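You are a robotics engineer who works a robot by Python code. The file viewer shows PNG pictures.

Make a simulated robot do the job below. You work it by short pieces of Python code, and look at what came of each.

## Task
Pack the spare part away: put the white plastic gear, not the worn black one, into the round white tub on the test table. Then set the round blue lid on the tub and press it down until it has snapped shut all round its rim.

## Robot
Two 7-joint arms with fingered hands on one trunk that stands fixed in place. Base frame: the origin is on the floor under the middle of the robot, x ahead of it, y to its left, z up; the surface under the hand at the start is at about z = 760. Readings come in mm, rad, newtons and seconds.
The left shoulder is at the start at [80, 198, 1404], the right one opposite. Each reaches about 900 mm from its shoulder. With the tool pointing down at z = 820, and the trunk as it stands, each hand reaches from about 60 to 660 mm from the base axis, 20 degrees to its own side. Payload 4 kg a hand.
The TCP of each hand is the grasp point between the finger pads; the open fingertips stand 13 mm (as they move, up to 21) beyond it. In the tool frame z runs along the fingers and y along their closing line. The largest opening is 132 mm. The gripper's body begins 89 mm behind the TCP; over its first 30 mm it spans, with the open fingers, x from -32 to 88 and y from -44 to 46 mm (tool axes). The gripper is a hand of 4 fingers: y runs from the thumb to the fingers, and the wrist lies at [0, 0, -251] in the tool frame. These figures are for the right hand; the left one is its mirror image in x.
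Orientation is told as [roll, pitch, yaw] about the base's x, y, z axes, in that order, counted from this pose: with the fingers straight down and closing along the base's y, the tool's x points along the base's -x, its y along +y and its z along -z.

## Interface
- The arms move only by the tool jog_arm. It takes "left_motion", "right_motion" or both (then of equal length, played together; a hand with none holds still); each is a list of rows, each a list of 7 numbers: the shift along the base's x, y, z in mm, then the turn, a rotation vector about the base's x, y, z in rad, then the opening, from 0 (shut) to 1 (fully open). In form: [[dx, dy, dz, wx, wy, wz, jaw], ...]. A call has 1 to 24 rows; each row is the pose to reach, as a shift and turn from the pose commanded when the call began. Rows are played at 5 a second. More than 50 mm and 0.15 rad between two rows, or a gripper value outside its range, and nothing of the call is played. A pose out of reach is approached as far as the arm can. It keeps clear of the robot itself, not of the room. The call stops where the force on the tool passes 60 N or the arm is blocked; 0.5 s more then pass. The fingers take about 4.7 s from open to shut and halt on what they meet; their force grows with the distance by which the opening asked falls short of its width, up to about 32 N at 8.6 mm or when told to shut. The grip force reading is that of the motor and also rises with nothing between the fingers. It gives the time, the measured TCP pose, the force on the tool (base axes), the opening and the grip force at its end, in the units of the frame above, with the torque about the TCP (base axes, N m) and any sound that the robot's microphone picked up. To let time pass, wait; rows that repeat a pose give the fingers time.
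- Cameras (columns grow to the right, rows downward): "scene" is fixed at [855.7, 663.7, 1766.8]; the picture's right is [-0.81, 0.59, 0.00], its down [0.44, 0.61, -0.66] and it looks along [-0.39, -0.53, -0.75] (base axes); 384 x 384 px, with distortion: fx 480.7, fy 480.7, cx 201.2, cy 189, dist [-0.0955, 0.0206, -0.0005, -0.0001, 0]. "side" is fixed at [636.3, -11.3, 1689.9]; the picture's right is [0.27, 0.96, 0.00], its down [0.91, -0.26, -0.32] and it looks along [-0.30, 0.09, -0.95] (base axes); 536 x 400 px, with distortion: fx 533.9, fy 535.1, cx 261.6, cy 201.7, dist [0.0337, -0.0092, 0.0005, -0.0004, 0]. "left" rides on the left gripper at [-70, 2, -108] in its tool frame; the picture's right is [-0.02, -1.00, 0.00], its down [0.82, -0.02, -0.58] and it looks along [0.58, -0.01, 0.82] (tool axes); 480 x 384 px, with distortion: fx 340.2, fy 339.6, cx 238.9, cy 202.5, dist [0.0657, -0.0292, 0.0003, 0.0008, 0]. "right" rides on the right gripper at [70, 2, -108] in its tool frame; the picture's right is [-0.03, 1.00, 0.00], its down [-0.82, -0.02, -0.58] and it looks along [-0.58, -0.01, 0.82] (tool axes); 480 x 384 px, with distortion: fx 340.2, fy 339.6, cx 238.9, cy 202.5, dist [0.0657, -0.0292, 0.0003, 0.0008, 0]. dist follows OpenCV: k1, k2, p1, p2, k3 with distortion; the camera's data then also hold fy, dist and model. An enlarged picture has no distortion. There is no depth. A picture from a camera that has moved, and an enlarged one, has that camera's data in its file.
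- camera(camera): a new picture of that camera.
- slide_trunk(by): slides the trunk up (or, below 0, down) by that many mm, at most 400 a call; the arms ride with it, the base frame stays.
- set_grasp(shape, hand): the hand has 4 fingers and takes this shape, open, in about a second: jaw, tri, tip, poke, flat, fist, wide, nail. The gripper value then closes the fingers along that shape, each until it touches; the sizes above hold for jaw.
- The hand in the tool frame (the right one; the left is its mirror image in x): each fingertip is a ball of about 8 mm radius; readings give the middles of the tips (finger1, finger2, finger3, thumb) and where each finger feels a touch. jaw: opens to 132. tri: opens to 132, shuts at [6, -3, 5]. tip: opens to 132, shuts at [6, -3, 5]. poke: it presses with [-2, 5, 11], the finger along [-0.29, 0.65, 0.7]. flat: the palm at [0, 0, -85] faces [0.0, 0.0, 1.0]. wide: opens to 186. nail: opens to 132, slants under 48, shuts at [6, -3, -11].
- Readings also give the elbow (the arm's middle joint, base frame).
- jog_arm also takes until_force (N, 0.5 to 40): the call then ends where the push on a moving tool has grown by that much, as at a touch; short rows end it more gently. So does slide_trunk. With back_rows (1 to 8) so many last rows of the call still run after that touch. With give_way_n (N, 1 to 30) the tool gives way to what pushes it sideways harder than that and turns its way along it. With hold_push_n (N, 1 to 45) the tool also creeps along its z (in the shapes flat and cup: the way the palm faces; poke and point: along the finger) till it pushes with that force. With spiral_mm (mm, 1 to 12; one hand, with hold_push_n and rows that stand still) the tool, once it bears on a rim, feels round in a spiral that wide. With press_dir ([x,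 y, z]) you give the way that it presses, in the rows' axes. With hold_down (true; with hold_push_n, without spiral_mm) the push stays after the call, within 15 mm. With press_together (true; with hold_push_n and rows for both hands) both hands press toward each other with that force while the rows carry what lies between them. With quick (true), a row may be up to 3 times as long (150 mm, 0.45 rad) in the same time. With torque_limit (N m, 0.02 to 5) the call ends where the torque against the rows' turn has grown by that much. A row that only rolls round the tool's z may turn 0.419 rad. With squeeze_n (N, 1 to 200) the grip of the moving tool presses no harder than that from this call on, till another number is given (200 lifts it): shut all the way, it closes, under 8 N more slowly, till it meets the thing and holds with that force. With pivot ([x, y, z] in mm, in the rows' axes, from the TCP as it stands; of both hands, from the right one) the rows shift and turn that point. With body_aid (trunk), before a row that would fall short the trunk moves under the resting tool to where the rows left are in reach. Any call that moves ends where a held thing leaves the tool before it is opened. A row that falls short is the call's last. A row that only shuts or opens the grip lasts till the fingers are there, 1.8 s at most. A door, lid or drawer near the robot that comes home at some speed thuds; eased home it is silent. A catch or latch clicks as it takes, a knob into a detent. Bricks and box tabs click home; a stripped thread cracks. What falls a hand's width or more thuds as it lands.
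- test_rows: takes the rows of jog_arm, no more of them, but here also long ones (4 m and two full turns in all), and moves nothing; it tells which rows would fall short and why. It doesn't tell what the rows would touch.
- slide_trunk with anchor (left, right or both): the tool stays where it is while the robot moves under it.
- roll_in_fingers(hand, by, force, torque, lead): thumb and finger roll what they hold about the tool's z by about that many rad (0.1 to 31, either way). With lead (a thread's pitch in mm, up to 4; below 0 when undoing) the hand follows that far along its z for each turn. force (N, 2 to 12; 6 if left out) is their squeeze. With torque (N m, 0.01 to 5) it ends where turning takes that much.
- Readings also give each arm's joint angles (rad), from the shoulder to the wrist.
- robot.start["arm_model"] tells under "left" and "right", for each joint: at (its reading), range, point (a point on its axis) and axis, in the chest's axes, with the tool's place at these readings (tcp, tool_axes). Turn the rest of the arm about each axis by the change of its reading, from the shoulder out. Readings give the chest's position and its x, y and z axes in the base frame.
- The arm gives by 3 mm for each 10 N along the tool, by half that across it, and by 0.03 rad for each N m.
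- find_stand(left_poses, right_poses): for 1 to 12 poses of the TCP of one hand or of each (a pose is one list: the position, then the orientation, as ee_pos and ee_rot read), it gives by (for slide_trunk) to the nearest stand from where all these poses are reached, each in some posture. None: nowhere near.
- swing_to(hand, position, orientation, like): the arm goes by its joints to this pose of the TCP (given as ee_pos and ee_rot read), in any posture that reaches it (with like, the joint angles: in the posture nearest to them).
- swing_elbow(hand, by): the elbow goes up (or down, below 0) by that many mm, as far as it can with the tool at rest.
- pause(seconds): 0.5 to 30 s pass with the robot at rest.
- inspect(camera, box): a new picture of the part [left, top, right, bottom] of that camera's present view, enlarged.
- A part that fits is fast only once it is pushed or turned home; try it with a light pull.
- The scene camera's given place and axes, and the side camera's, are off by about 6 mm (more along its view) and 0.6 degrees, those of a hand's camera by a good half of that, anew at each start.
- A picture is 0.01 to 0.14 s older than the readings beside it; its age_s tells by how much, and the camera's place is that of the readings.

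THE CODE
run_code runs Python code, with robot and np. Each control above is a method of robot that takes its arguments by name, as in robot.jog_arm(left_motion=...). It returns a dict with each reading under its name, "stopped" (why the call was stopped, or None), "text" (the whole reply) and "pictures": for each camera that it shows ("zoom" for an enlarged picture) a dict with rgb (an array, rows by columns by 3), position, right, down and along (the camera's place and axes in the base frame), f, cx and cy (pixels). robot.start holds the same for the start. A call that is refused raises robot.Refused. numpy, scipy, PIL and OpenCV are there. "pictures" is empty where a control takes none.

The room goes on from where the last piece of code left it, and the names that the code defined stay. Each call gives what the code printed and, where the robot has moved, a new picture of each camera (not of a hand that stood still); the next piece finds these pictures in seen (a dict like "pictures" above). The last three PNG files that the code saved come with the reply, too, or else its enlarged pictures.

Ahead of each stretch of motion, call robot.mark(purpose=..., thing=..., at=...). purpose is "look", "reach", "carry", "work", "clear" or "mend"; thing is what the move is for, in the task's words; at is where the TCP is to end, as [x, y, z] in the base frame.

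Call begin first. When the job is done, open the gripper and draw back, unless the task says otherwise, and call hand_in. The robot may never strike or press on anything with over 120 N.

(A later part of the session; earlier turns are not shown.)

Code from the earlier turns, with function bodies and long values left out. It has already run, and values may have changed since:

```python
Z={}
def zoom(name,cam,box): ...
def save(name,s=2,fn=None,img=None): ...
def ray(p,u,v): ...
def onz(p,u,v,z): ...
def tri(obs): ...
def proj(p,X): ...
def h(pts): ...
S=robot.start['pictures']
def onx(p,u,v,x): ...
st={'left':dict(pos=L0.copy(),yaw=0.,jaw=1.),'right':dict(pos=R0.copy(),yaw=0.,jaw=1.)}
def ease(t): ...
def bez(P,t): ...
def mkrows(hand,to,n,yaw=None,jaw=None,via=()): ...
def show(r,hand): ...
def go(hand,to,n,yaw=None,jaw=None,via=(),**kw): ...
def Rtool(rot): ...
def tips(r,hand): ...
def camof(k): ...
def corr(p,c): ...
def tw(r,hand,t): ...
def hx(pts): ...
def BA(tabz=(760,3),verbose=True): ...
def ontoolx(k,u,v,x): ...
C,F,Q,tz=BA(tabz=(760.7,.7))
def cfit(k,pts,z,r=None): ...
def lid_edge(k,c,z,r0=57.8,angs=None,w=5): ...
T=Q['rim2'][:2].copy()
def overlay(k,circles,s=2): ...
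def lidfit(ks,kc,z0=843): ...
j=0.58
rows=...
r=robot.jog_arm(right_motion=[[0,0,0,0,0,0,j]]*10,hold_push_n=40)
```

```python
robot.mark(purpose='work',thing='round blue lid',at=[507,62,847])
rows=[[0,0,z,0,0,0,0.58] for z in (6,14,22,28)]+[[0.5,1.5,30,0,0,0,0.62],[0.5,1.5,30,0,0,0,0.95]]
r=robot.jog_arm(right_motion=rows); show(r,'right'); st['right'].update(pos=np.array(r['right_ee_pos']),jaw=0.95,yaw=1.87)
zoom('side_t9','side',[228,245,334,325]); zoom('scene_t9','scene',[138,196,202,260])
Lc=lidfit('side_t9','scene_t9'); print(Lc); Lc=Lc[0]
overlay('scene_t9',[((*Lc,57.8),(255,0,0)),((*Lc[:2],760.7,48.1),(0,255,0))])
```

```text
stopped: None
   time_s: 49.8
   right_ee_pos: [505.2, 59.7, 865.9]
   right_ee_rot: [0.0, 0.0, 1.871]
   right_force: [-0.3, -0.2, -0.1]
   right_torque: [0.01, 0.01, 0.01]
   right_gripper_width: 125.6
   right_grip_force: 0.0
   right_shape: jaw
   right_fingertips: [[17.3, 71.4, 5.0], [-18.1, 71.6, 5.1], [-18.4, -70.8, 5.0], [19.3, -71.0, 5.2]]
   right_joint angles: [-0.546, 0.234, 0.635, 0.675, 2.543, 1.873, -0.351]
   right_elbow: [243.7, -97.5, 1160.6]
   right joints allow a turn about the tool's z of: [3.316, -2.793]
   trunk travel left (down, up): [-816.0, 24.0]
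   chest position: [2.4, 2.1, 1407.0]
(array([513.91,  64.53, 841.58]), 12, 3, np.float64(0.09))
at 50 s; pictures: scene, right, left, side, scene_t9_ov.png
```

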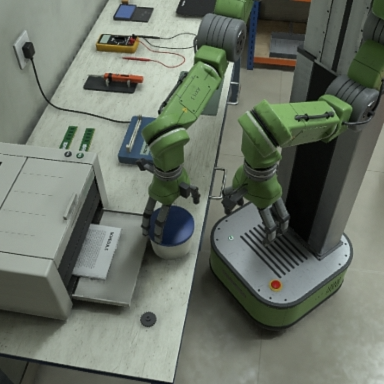

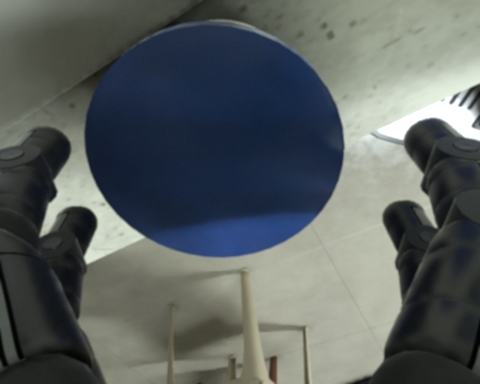

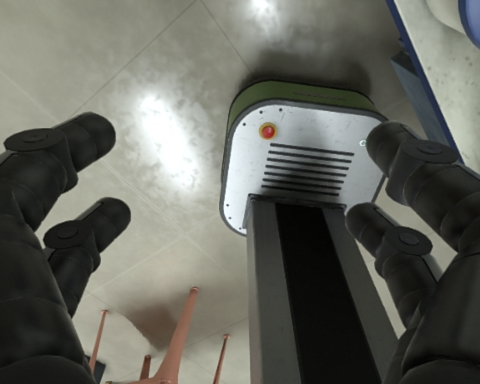

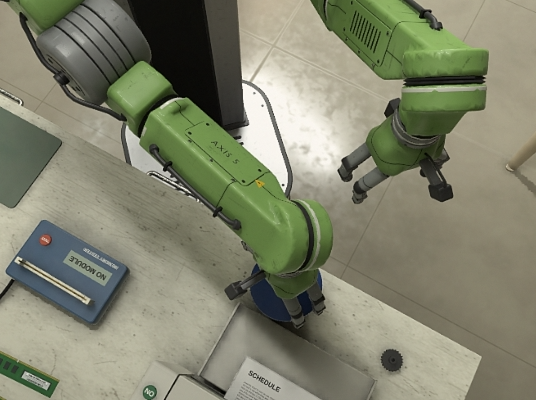

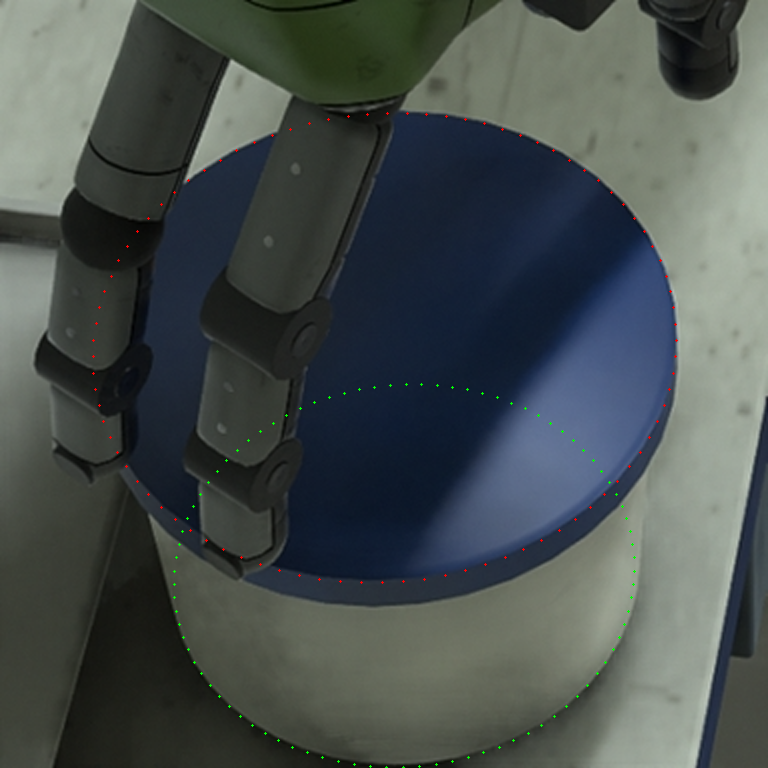

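```python
T=Lc[:2].copy(); Lc=lidfit('side_t9','scene_t9',841.8); print(Lc); T=Lc[0][:2].copy()
Z['right_full9']=seen['right']; pts=lid_edge('right_full9',T,841.8); ch=cfit('right_full9',pts,841.8); print(ch)
c=(ch[0][:2]+T)/2
r=go('right',[c[0],c[1],844.5],5,via=[[c[0],c[1],866],[c[0],c[1],860]])
r=robot.jog_arm(right_motion=[[0,0,0,0,0,0,0.]],squeeze_n=10); show(r,'right')
zoom('scene_p0','scene',[138,198,202,262]); save('scene_p0')
r=robot.jog_arm(right_motion=[[0,0,z,0,0,0,0.] for z in (2,4.5,7,7,7)],until_force=6); show(r,'right')
zoom('scene_p1','scene',[138,198,202,262]); save('scene_p1')
```

```text
(array([513.73,  64.59, 841.91]), 35, 42, np.float64(0.12))
(array([513.71,  61.75,  57.54]), np.float64(0.28))
stopped: None
   time_s: 51.0
   right_ee_pos: [513.9, 65.1, 846.2]
   right_ee_rot: [0.002, -0.002, 1.871]
   right_force: [-0.2, -0.3, -0.1]
   right_torque: [-0.01, 0.0, 0.0]
   right_gripper_width: 125.3
   right_grip_force: 0.0
   right_shape: jaw
   right_fingertips: [[17.3, 71.4, 5.0], [-18.1, 71.6, 5.1], [-18.4, -70.8, 5.0], [19.3, -71.0, 5.2]]
   right_joint angles: [-0.545, 0.326, 0.529, 0.616, 2.59, 1.773, -0.305]
   right_elbow: [255.5, -91.4, 1166.1]
   right joints allow a turn about the tool's z of: [3.316, -2.793]
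   trunk travel left (down, up): [-816.0, 24.0]
   chest position: [2.6, 2.2, 1407.0]
stopped: None
   time_s: 52.6
   right_ee_pos: [514.0, 62.7, 846.1]
   right_ee_rot: [0.0, 0.0, 1.871]
   right_force: [-0.8, 0.8, -0.1]
   right_mean force: [0.18, -0.13, -0.16]
   right_torque: [0.01, -0.03, 0.0]
   right_gripper_width: 106.3
   right_grip_force: 9.8
   right_shape: jaw
   right_fingertips: [[17.0, 57.5, 4.8], [-18.2, 59.0, 6.2], [-18.0, -62.4, 6.2], [17.9, -62.6, 6.2]]
   right_touch: [[17.0, 51.1, 4.8], [-18.5, 53.0, 6.4], [-17.1, -56.7, 5.7], [18.1, -57.0, 6.0]]
   right_joint angles: [-0.543, 0.325, 0.529, 0.62, 2.59, 1.772, -0.307]
   right_elbow: [255.8, -93.0, 1164.3]
   right joints allow a turn about the tool's z of: [3.316, -2.793]
   trunk travel left (down, up): [-816.0, 24.0]
   chest position: [2.5, 2.2, 1407.0]
stopped: None
   time_s: 53.8
   right_ee_pos: [513.4, 63.4, 853.4]
   right_ee_rot: [0.0, 0.0, 1.871]
   right_force: [-1.6, 1.4, -0.5]
   right_mean force: [0.29, 0.14, -0.76]
   right_torque: [-0.01, 0.0, 0.04]
   right_gripper_width: 105.8
   right_grip_force: 9.8
   right_shape: jaw
   right_fingertips: [[17.0, 57.5, 4.8], [-18.2, 59.0, 6.2], [-18.0, -62.4, 6.2], [17.9, -62.6, 6.2]]
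   right_touch: [[16.6, 52.0, 6.1], [-17.6, 52.7, 5.7], [-17.0, -56.7, 5.8], [17.3, -56.7, 5.4]]
   right_joint angles: [-0.545, 0.312, 0.553, 0.628, 2.578, 1.799, -0.318]
   right_elbow: [252.6, -93.8, 1164.8]
   right joints allow a turn about the tool's z of: [3.316, -2.793]
   trunk travel left (down, up): [-816.0, 24.0]
   chest position: [2.6, 2.2, 1407.0]
at 54 s; pictures: scene, right, side, scene_p0.png, scene_p1.png
```

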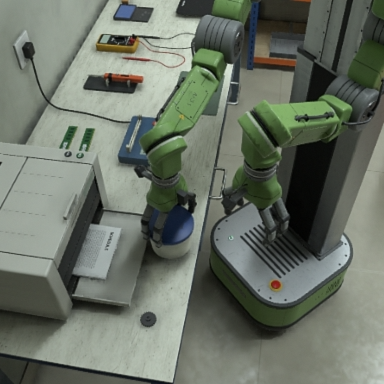

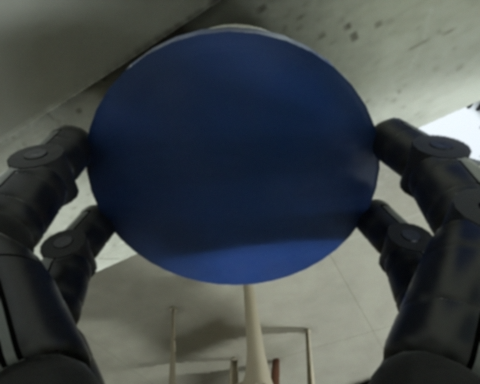

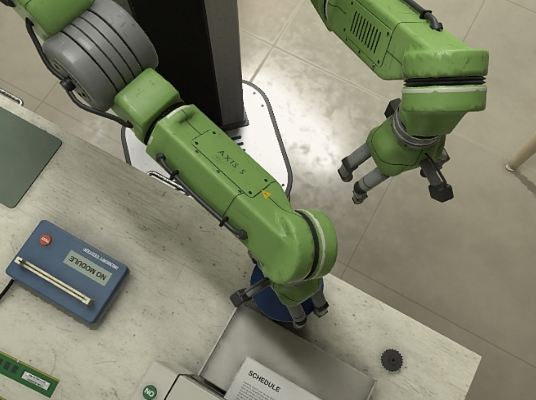

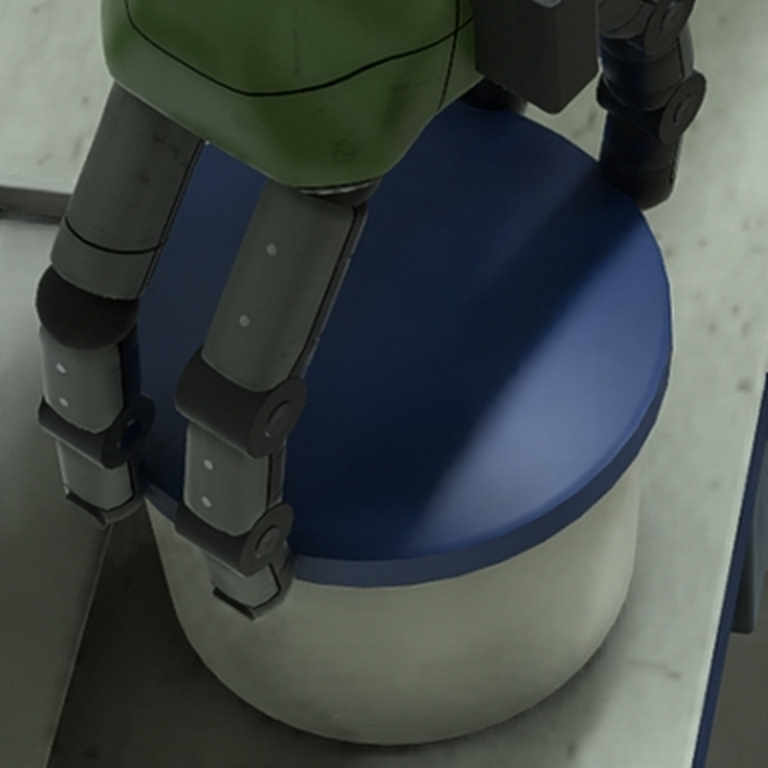

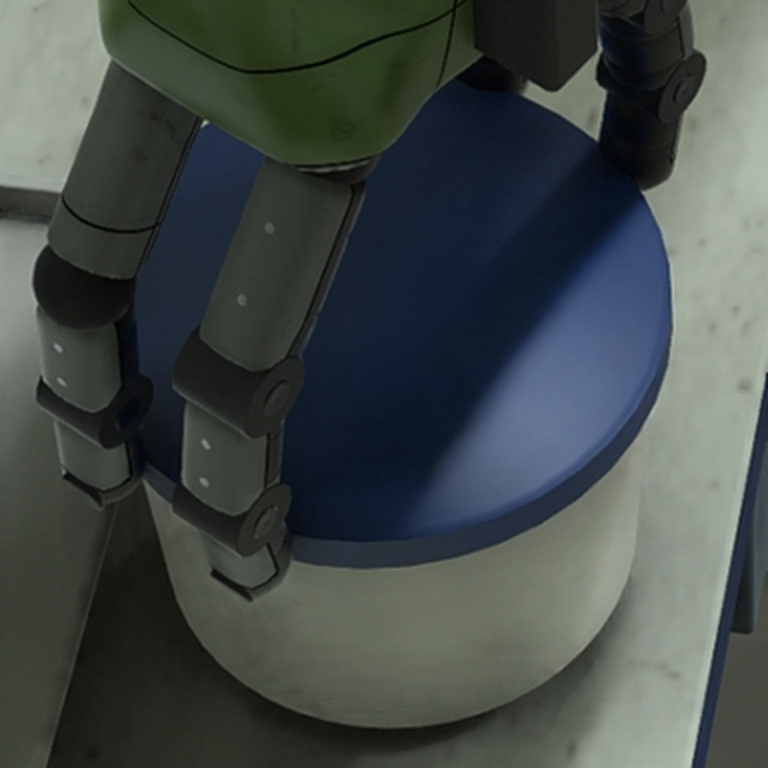

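```python
robot.mark(purpose='carry',thing='round white tub',at=[508,59,846])
rows=[[-2.5,-2,-1,0,0,0,0],[-5,-4,-3,0,0,0,0],[-5.5,-4.5,-5,0,0,0,0],[-5.5,-4.5,-6.5,0,0,0,0],[-5.5,-4.5,-7.5,0,0,0,0],[-5.5,-4.5,-8.5,0,0,0,0]]
r=robot.jog_arm(right_motion=rows,until_force=3); show(r,'right')
if r['right_ee_pos'][2]<847.5:
    robot.mark(purpose='clear',thing='round blue lid',at=[390,-110,980])
    r=robot.jog_arm(right_motion=[[0,0,0,0,0,0,1.0]]); st['right'].update(pos=np.array(r['right_ee_pos']),jaw=1.0,yaw=1.87); p0=st['right']['pos']
    via=[[p0[0],p0[1],920],[p0[0],p0[1],970]]
    rows,ns=mkrows('right',[390,-110,980],14,via=via)
    for i,row in enumerate(rows): row[5]=0. if i<3 else -0.9*ease((i-2)/11)
    t=robot.test_rows(right_motion=rows); print(t['text'])
    if 'every row' in t['text']:
        r=robot.jog_arm(right_motion=rows); show(r,'right')
        zoom('side_e','side',[228,245,334,325]); zoom('scene_e','scene',[138,196,202,260]); T=np.array([509,60.])
        Lc=lidfit('side_e','scene_e',841.8); print(Lc); Lc=Lc[0]
        for k in ('side_e','scene_e'): overlay(k,[((*Lc,57.8),(255,0,0)),((*Lc[:2],760.7,48.1),(0,255,0))])
```

```text
stopped: stopped in row 6 (right hand): the force on the tool changed by as much as was asked; the commanded pose now lies on the row's line, as far along as the tool got
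   time_s: 55.8
   right_ee_pos: [508.1, 59.9, 846.1]
   right_ee_rot: [-0.001, 0.0, 1.871]
   right_force: [0.3, -0.1, 0.0]
   right_torque: [-0.01, 0.01, 0.01]
   right_gripper_width: 105.8
   right_grip_force: 9.7
   right_shape: jaw
   right_fingertips: [[17.0, 57.5, 4.8], [-18.2, 59.0, 6.2], [-18.0, -62.4, 6.2], [17.9, -62.6, 6.2]]
   right_touch: [[16.8, 51.9, 5.4], [-18.5, 52.9, 5.4], [-17.7, -56.9, 5.8], [17.7, -57.9, 6.3]]
   right_joint angles: [-0.541, 0.284, 0.557, 0.646, 2.583, 1.789, -0.316]
   right_elbow: [248.3, -97.8, 1160.0]
   right joints allow a turn about the tool's z of: [3.316, -2.793]
   trunk travel left (down, up): [-816.0, 24.0]
   chest position: [2.4, 2.2, 1407.0]
   stopped in row 6 (right hand): the force on the tool changed by as much as was asked; the commanded pose now lies on the row's line, as far along as the tool got
every row is in reach
right fingertips at the last pose, as now bent (base frame): [[319.0, -84.0, 973.0], [339.0, -54.0, 974.0], [461.0, -138.0, 973.0], [440.0, -169.0, 973.0]]
stopped: None
   time_s: 60.4
   right_ee_pos: [390.3, -112.8, 979.6]
   right_ee_rot: [-0.003, -0.005, 0.972]
   right_force: [-0.2, 0.5, -0.2]
   right_torque: [0.01, 0.02, 0.01]
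   right_gripper_width: 132.1
   right_grip_force: 0.0
   right_shape: jaw
   right_fingertips: [[18.7, 74.6, 5.8], [-18.8, 74.2, 4.4], [-18.2, -73.9, 6.2], [18.1, -73.8, 5.2]]
   right_joint angles: [-0.267, -0.654, 1.248, 1.347, 2.149, 2.512, -0.127]
   right_elbow: [99.6, -192.6, 1153.8]
   right joints allow a turn about the tool's z of: [3.316, -2.967]
   trunk travel left (down, up): [-816.0, 24.0]
   chest position: [1.8, 0.7, 1406.6]
(array([509.72,  60.82, 842.12]), 65, 60, np.float64(0.08))
at 60 s; pictures: scene, right, side, side_e_ov.png, scene_e_ov.png
```

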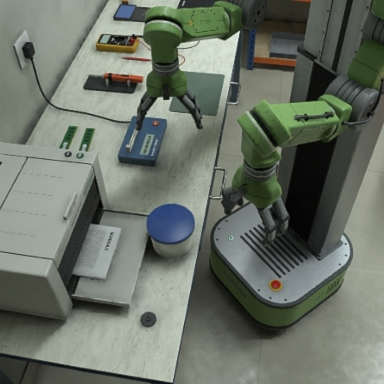

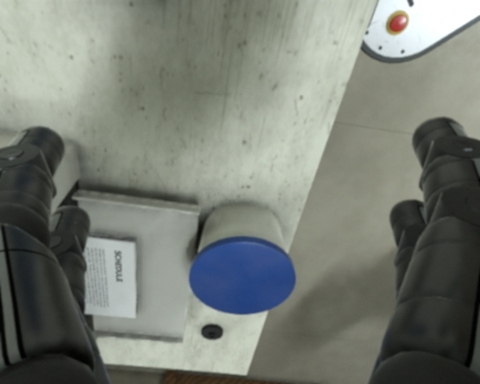

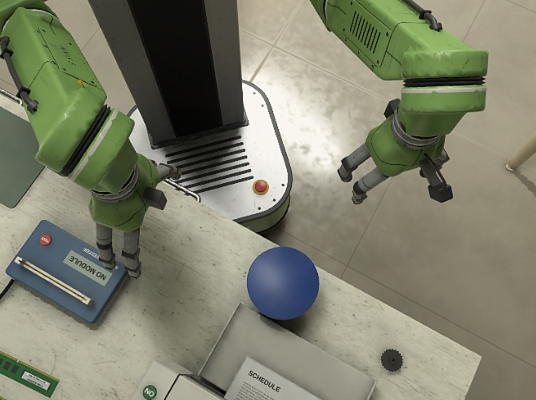

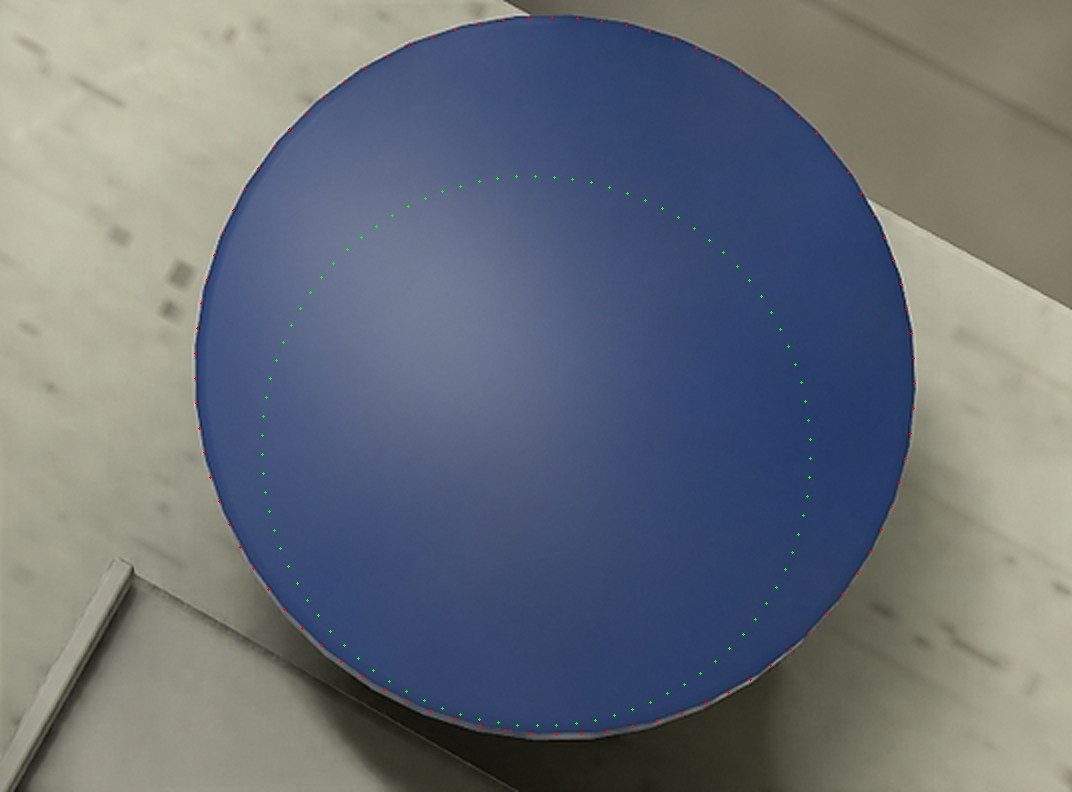

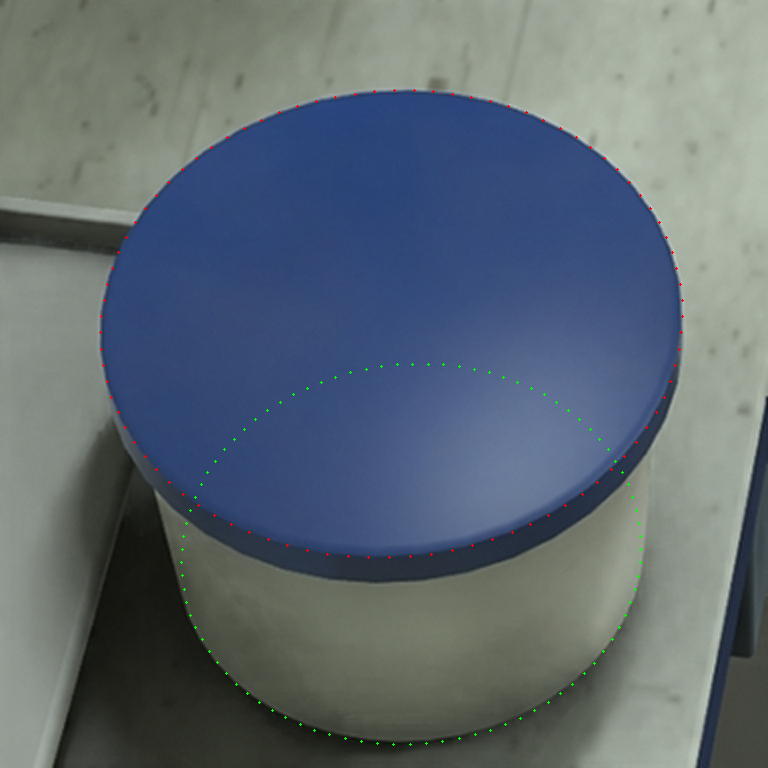

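Request:
hand_in()

```text
Handed in.
```

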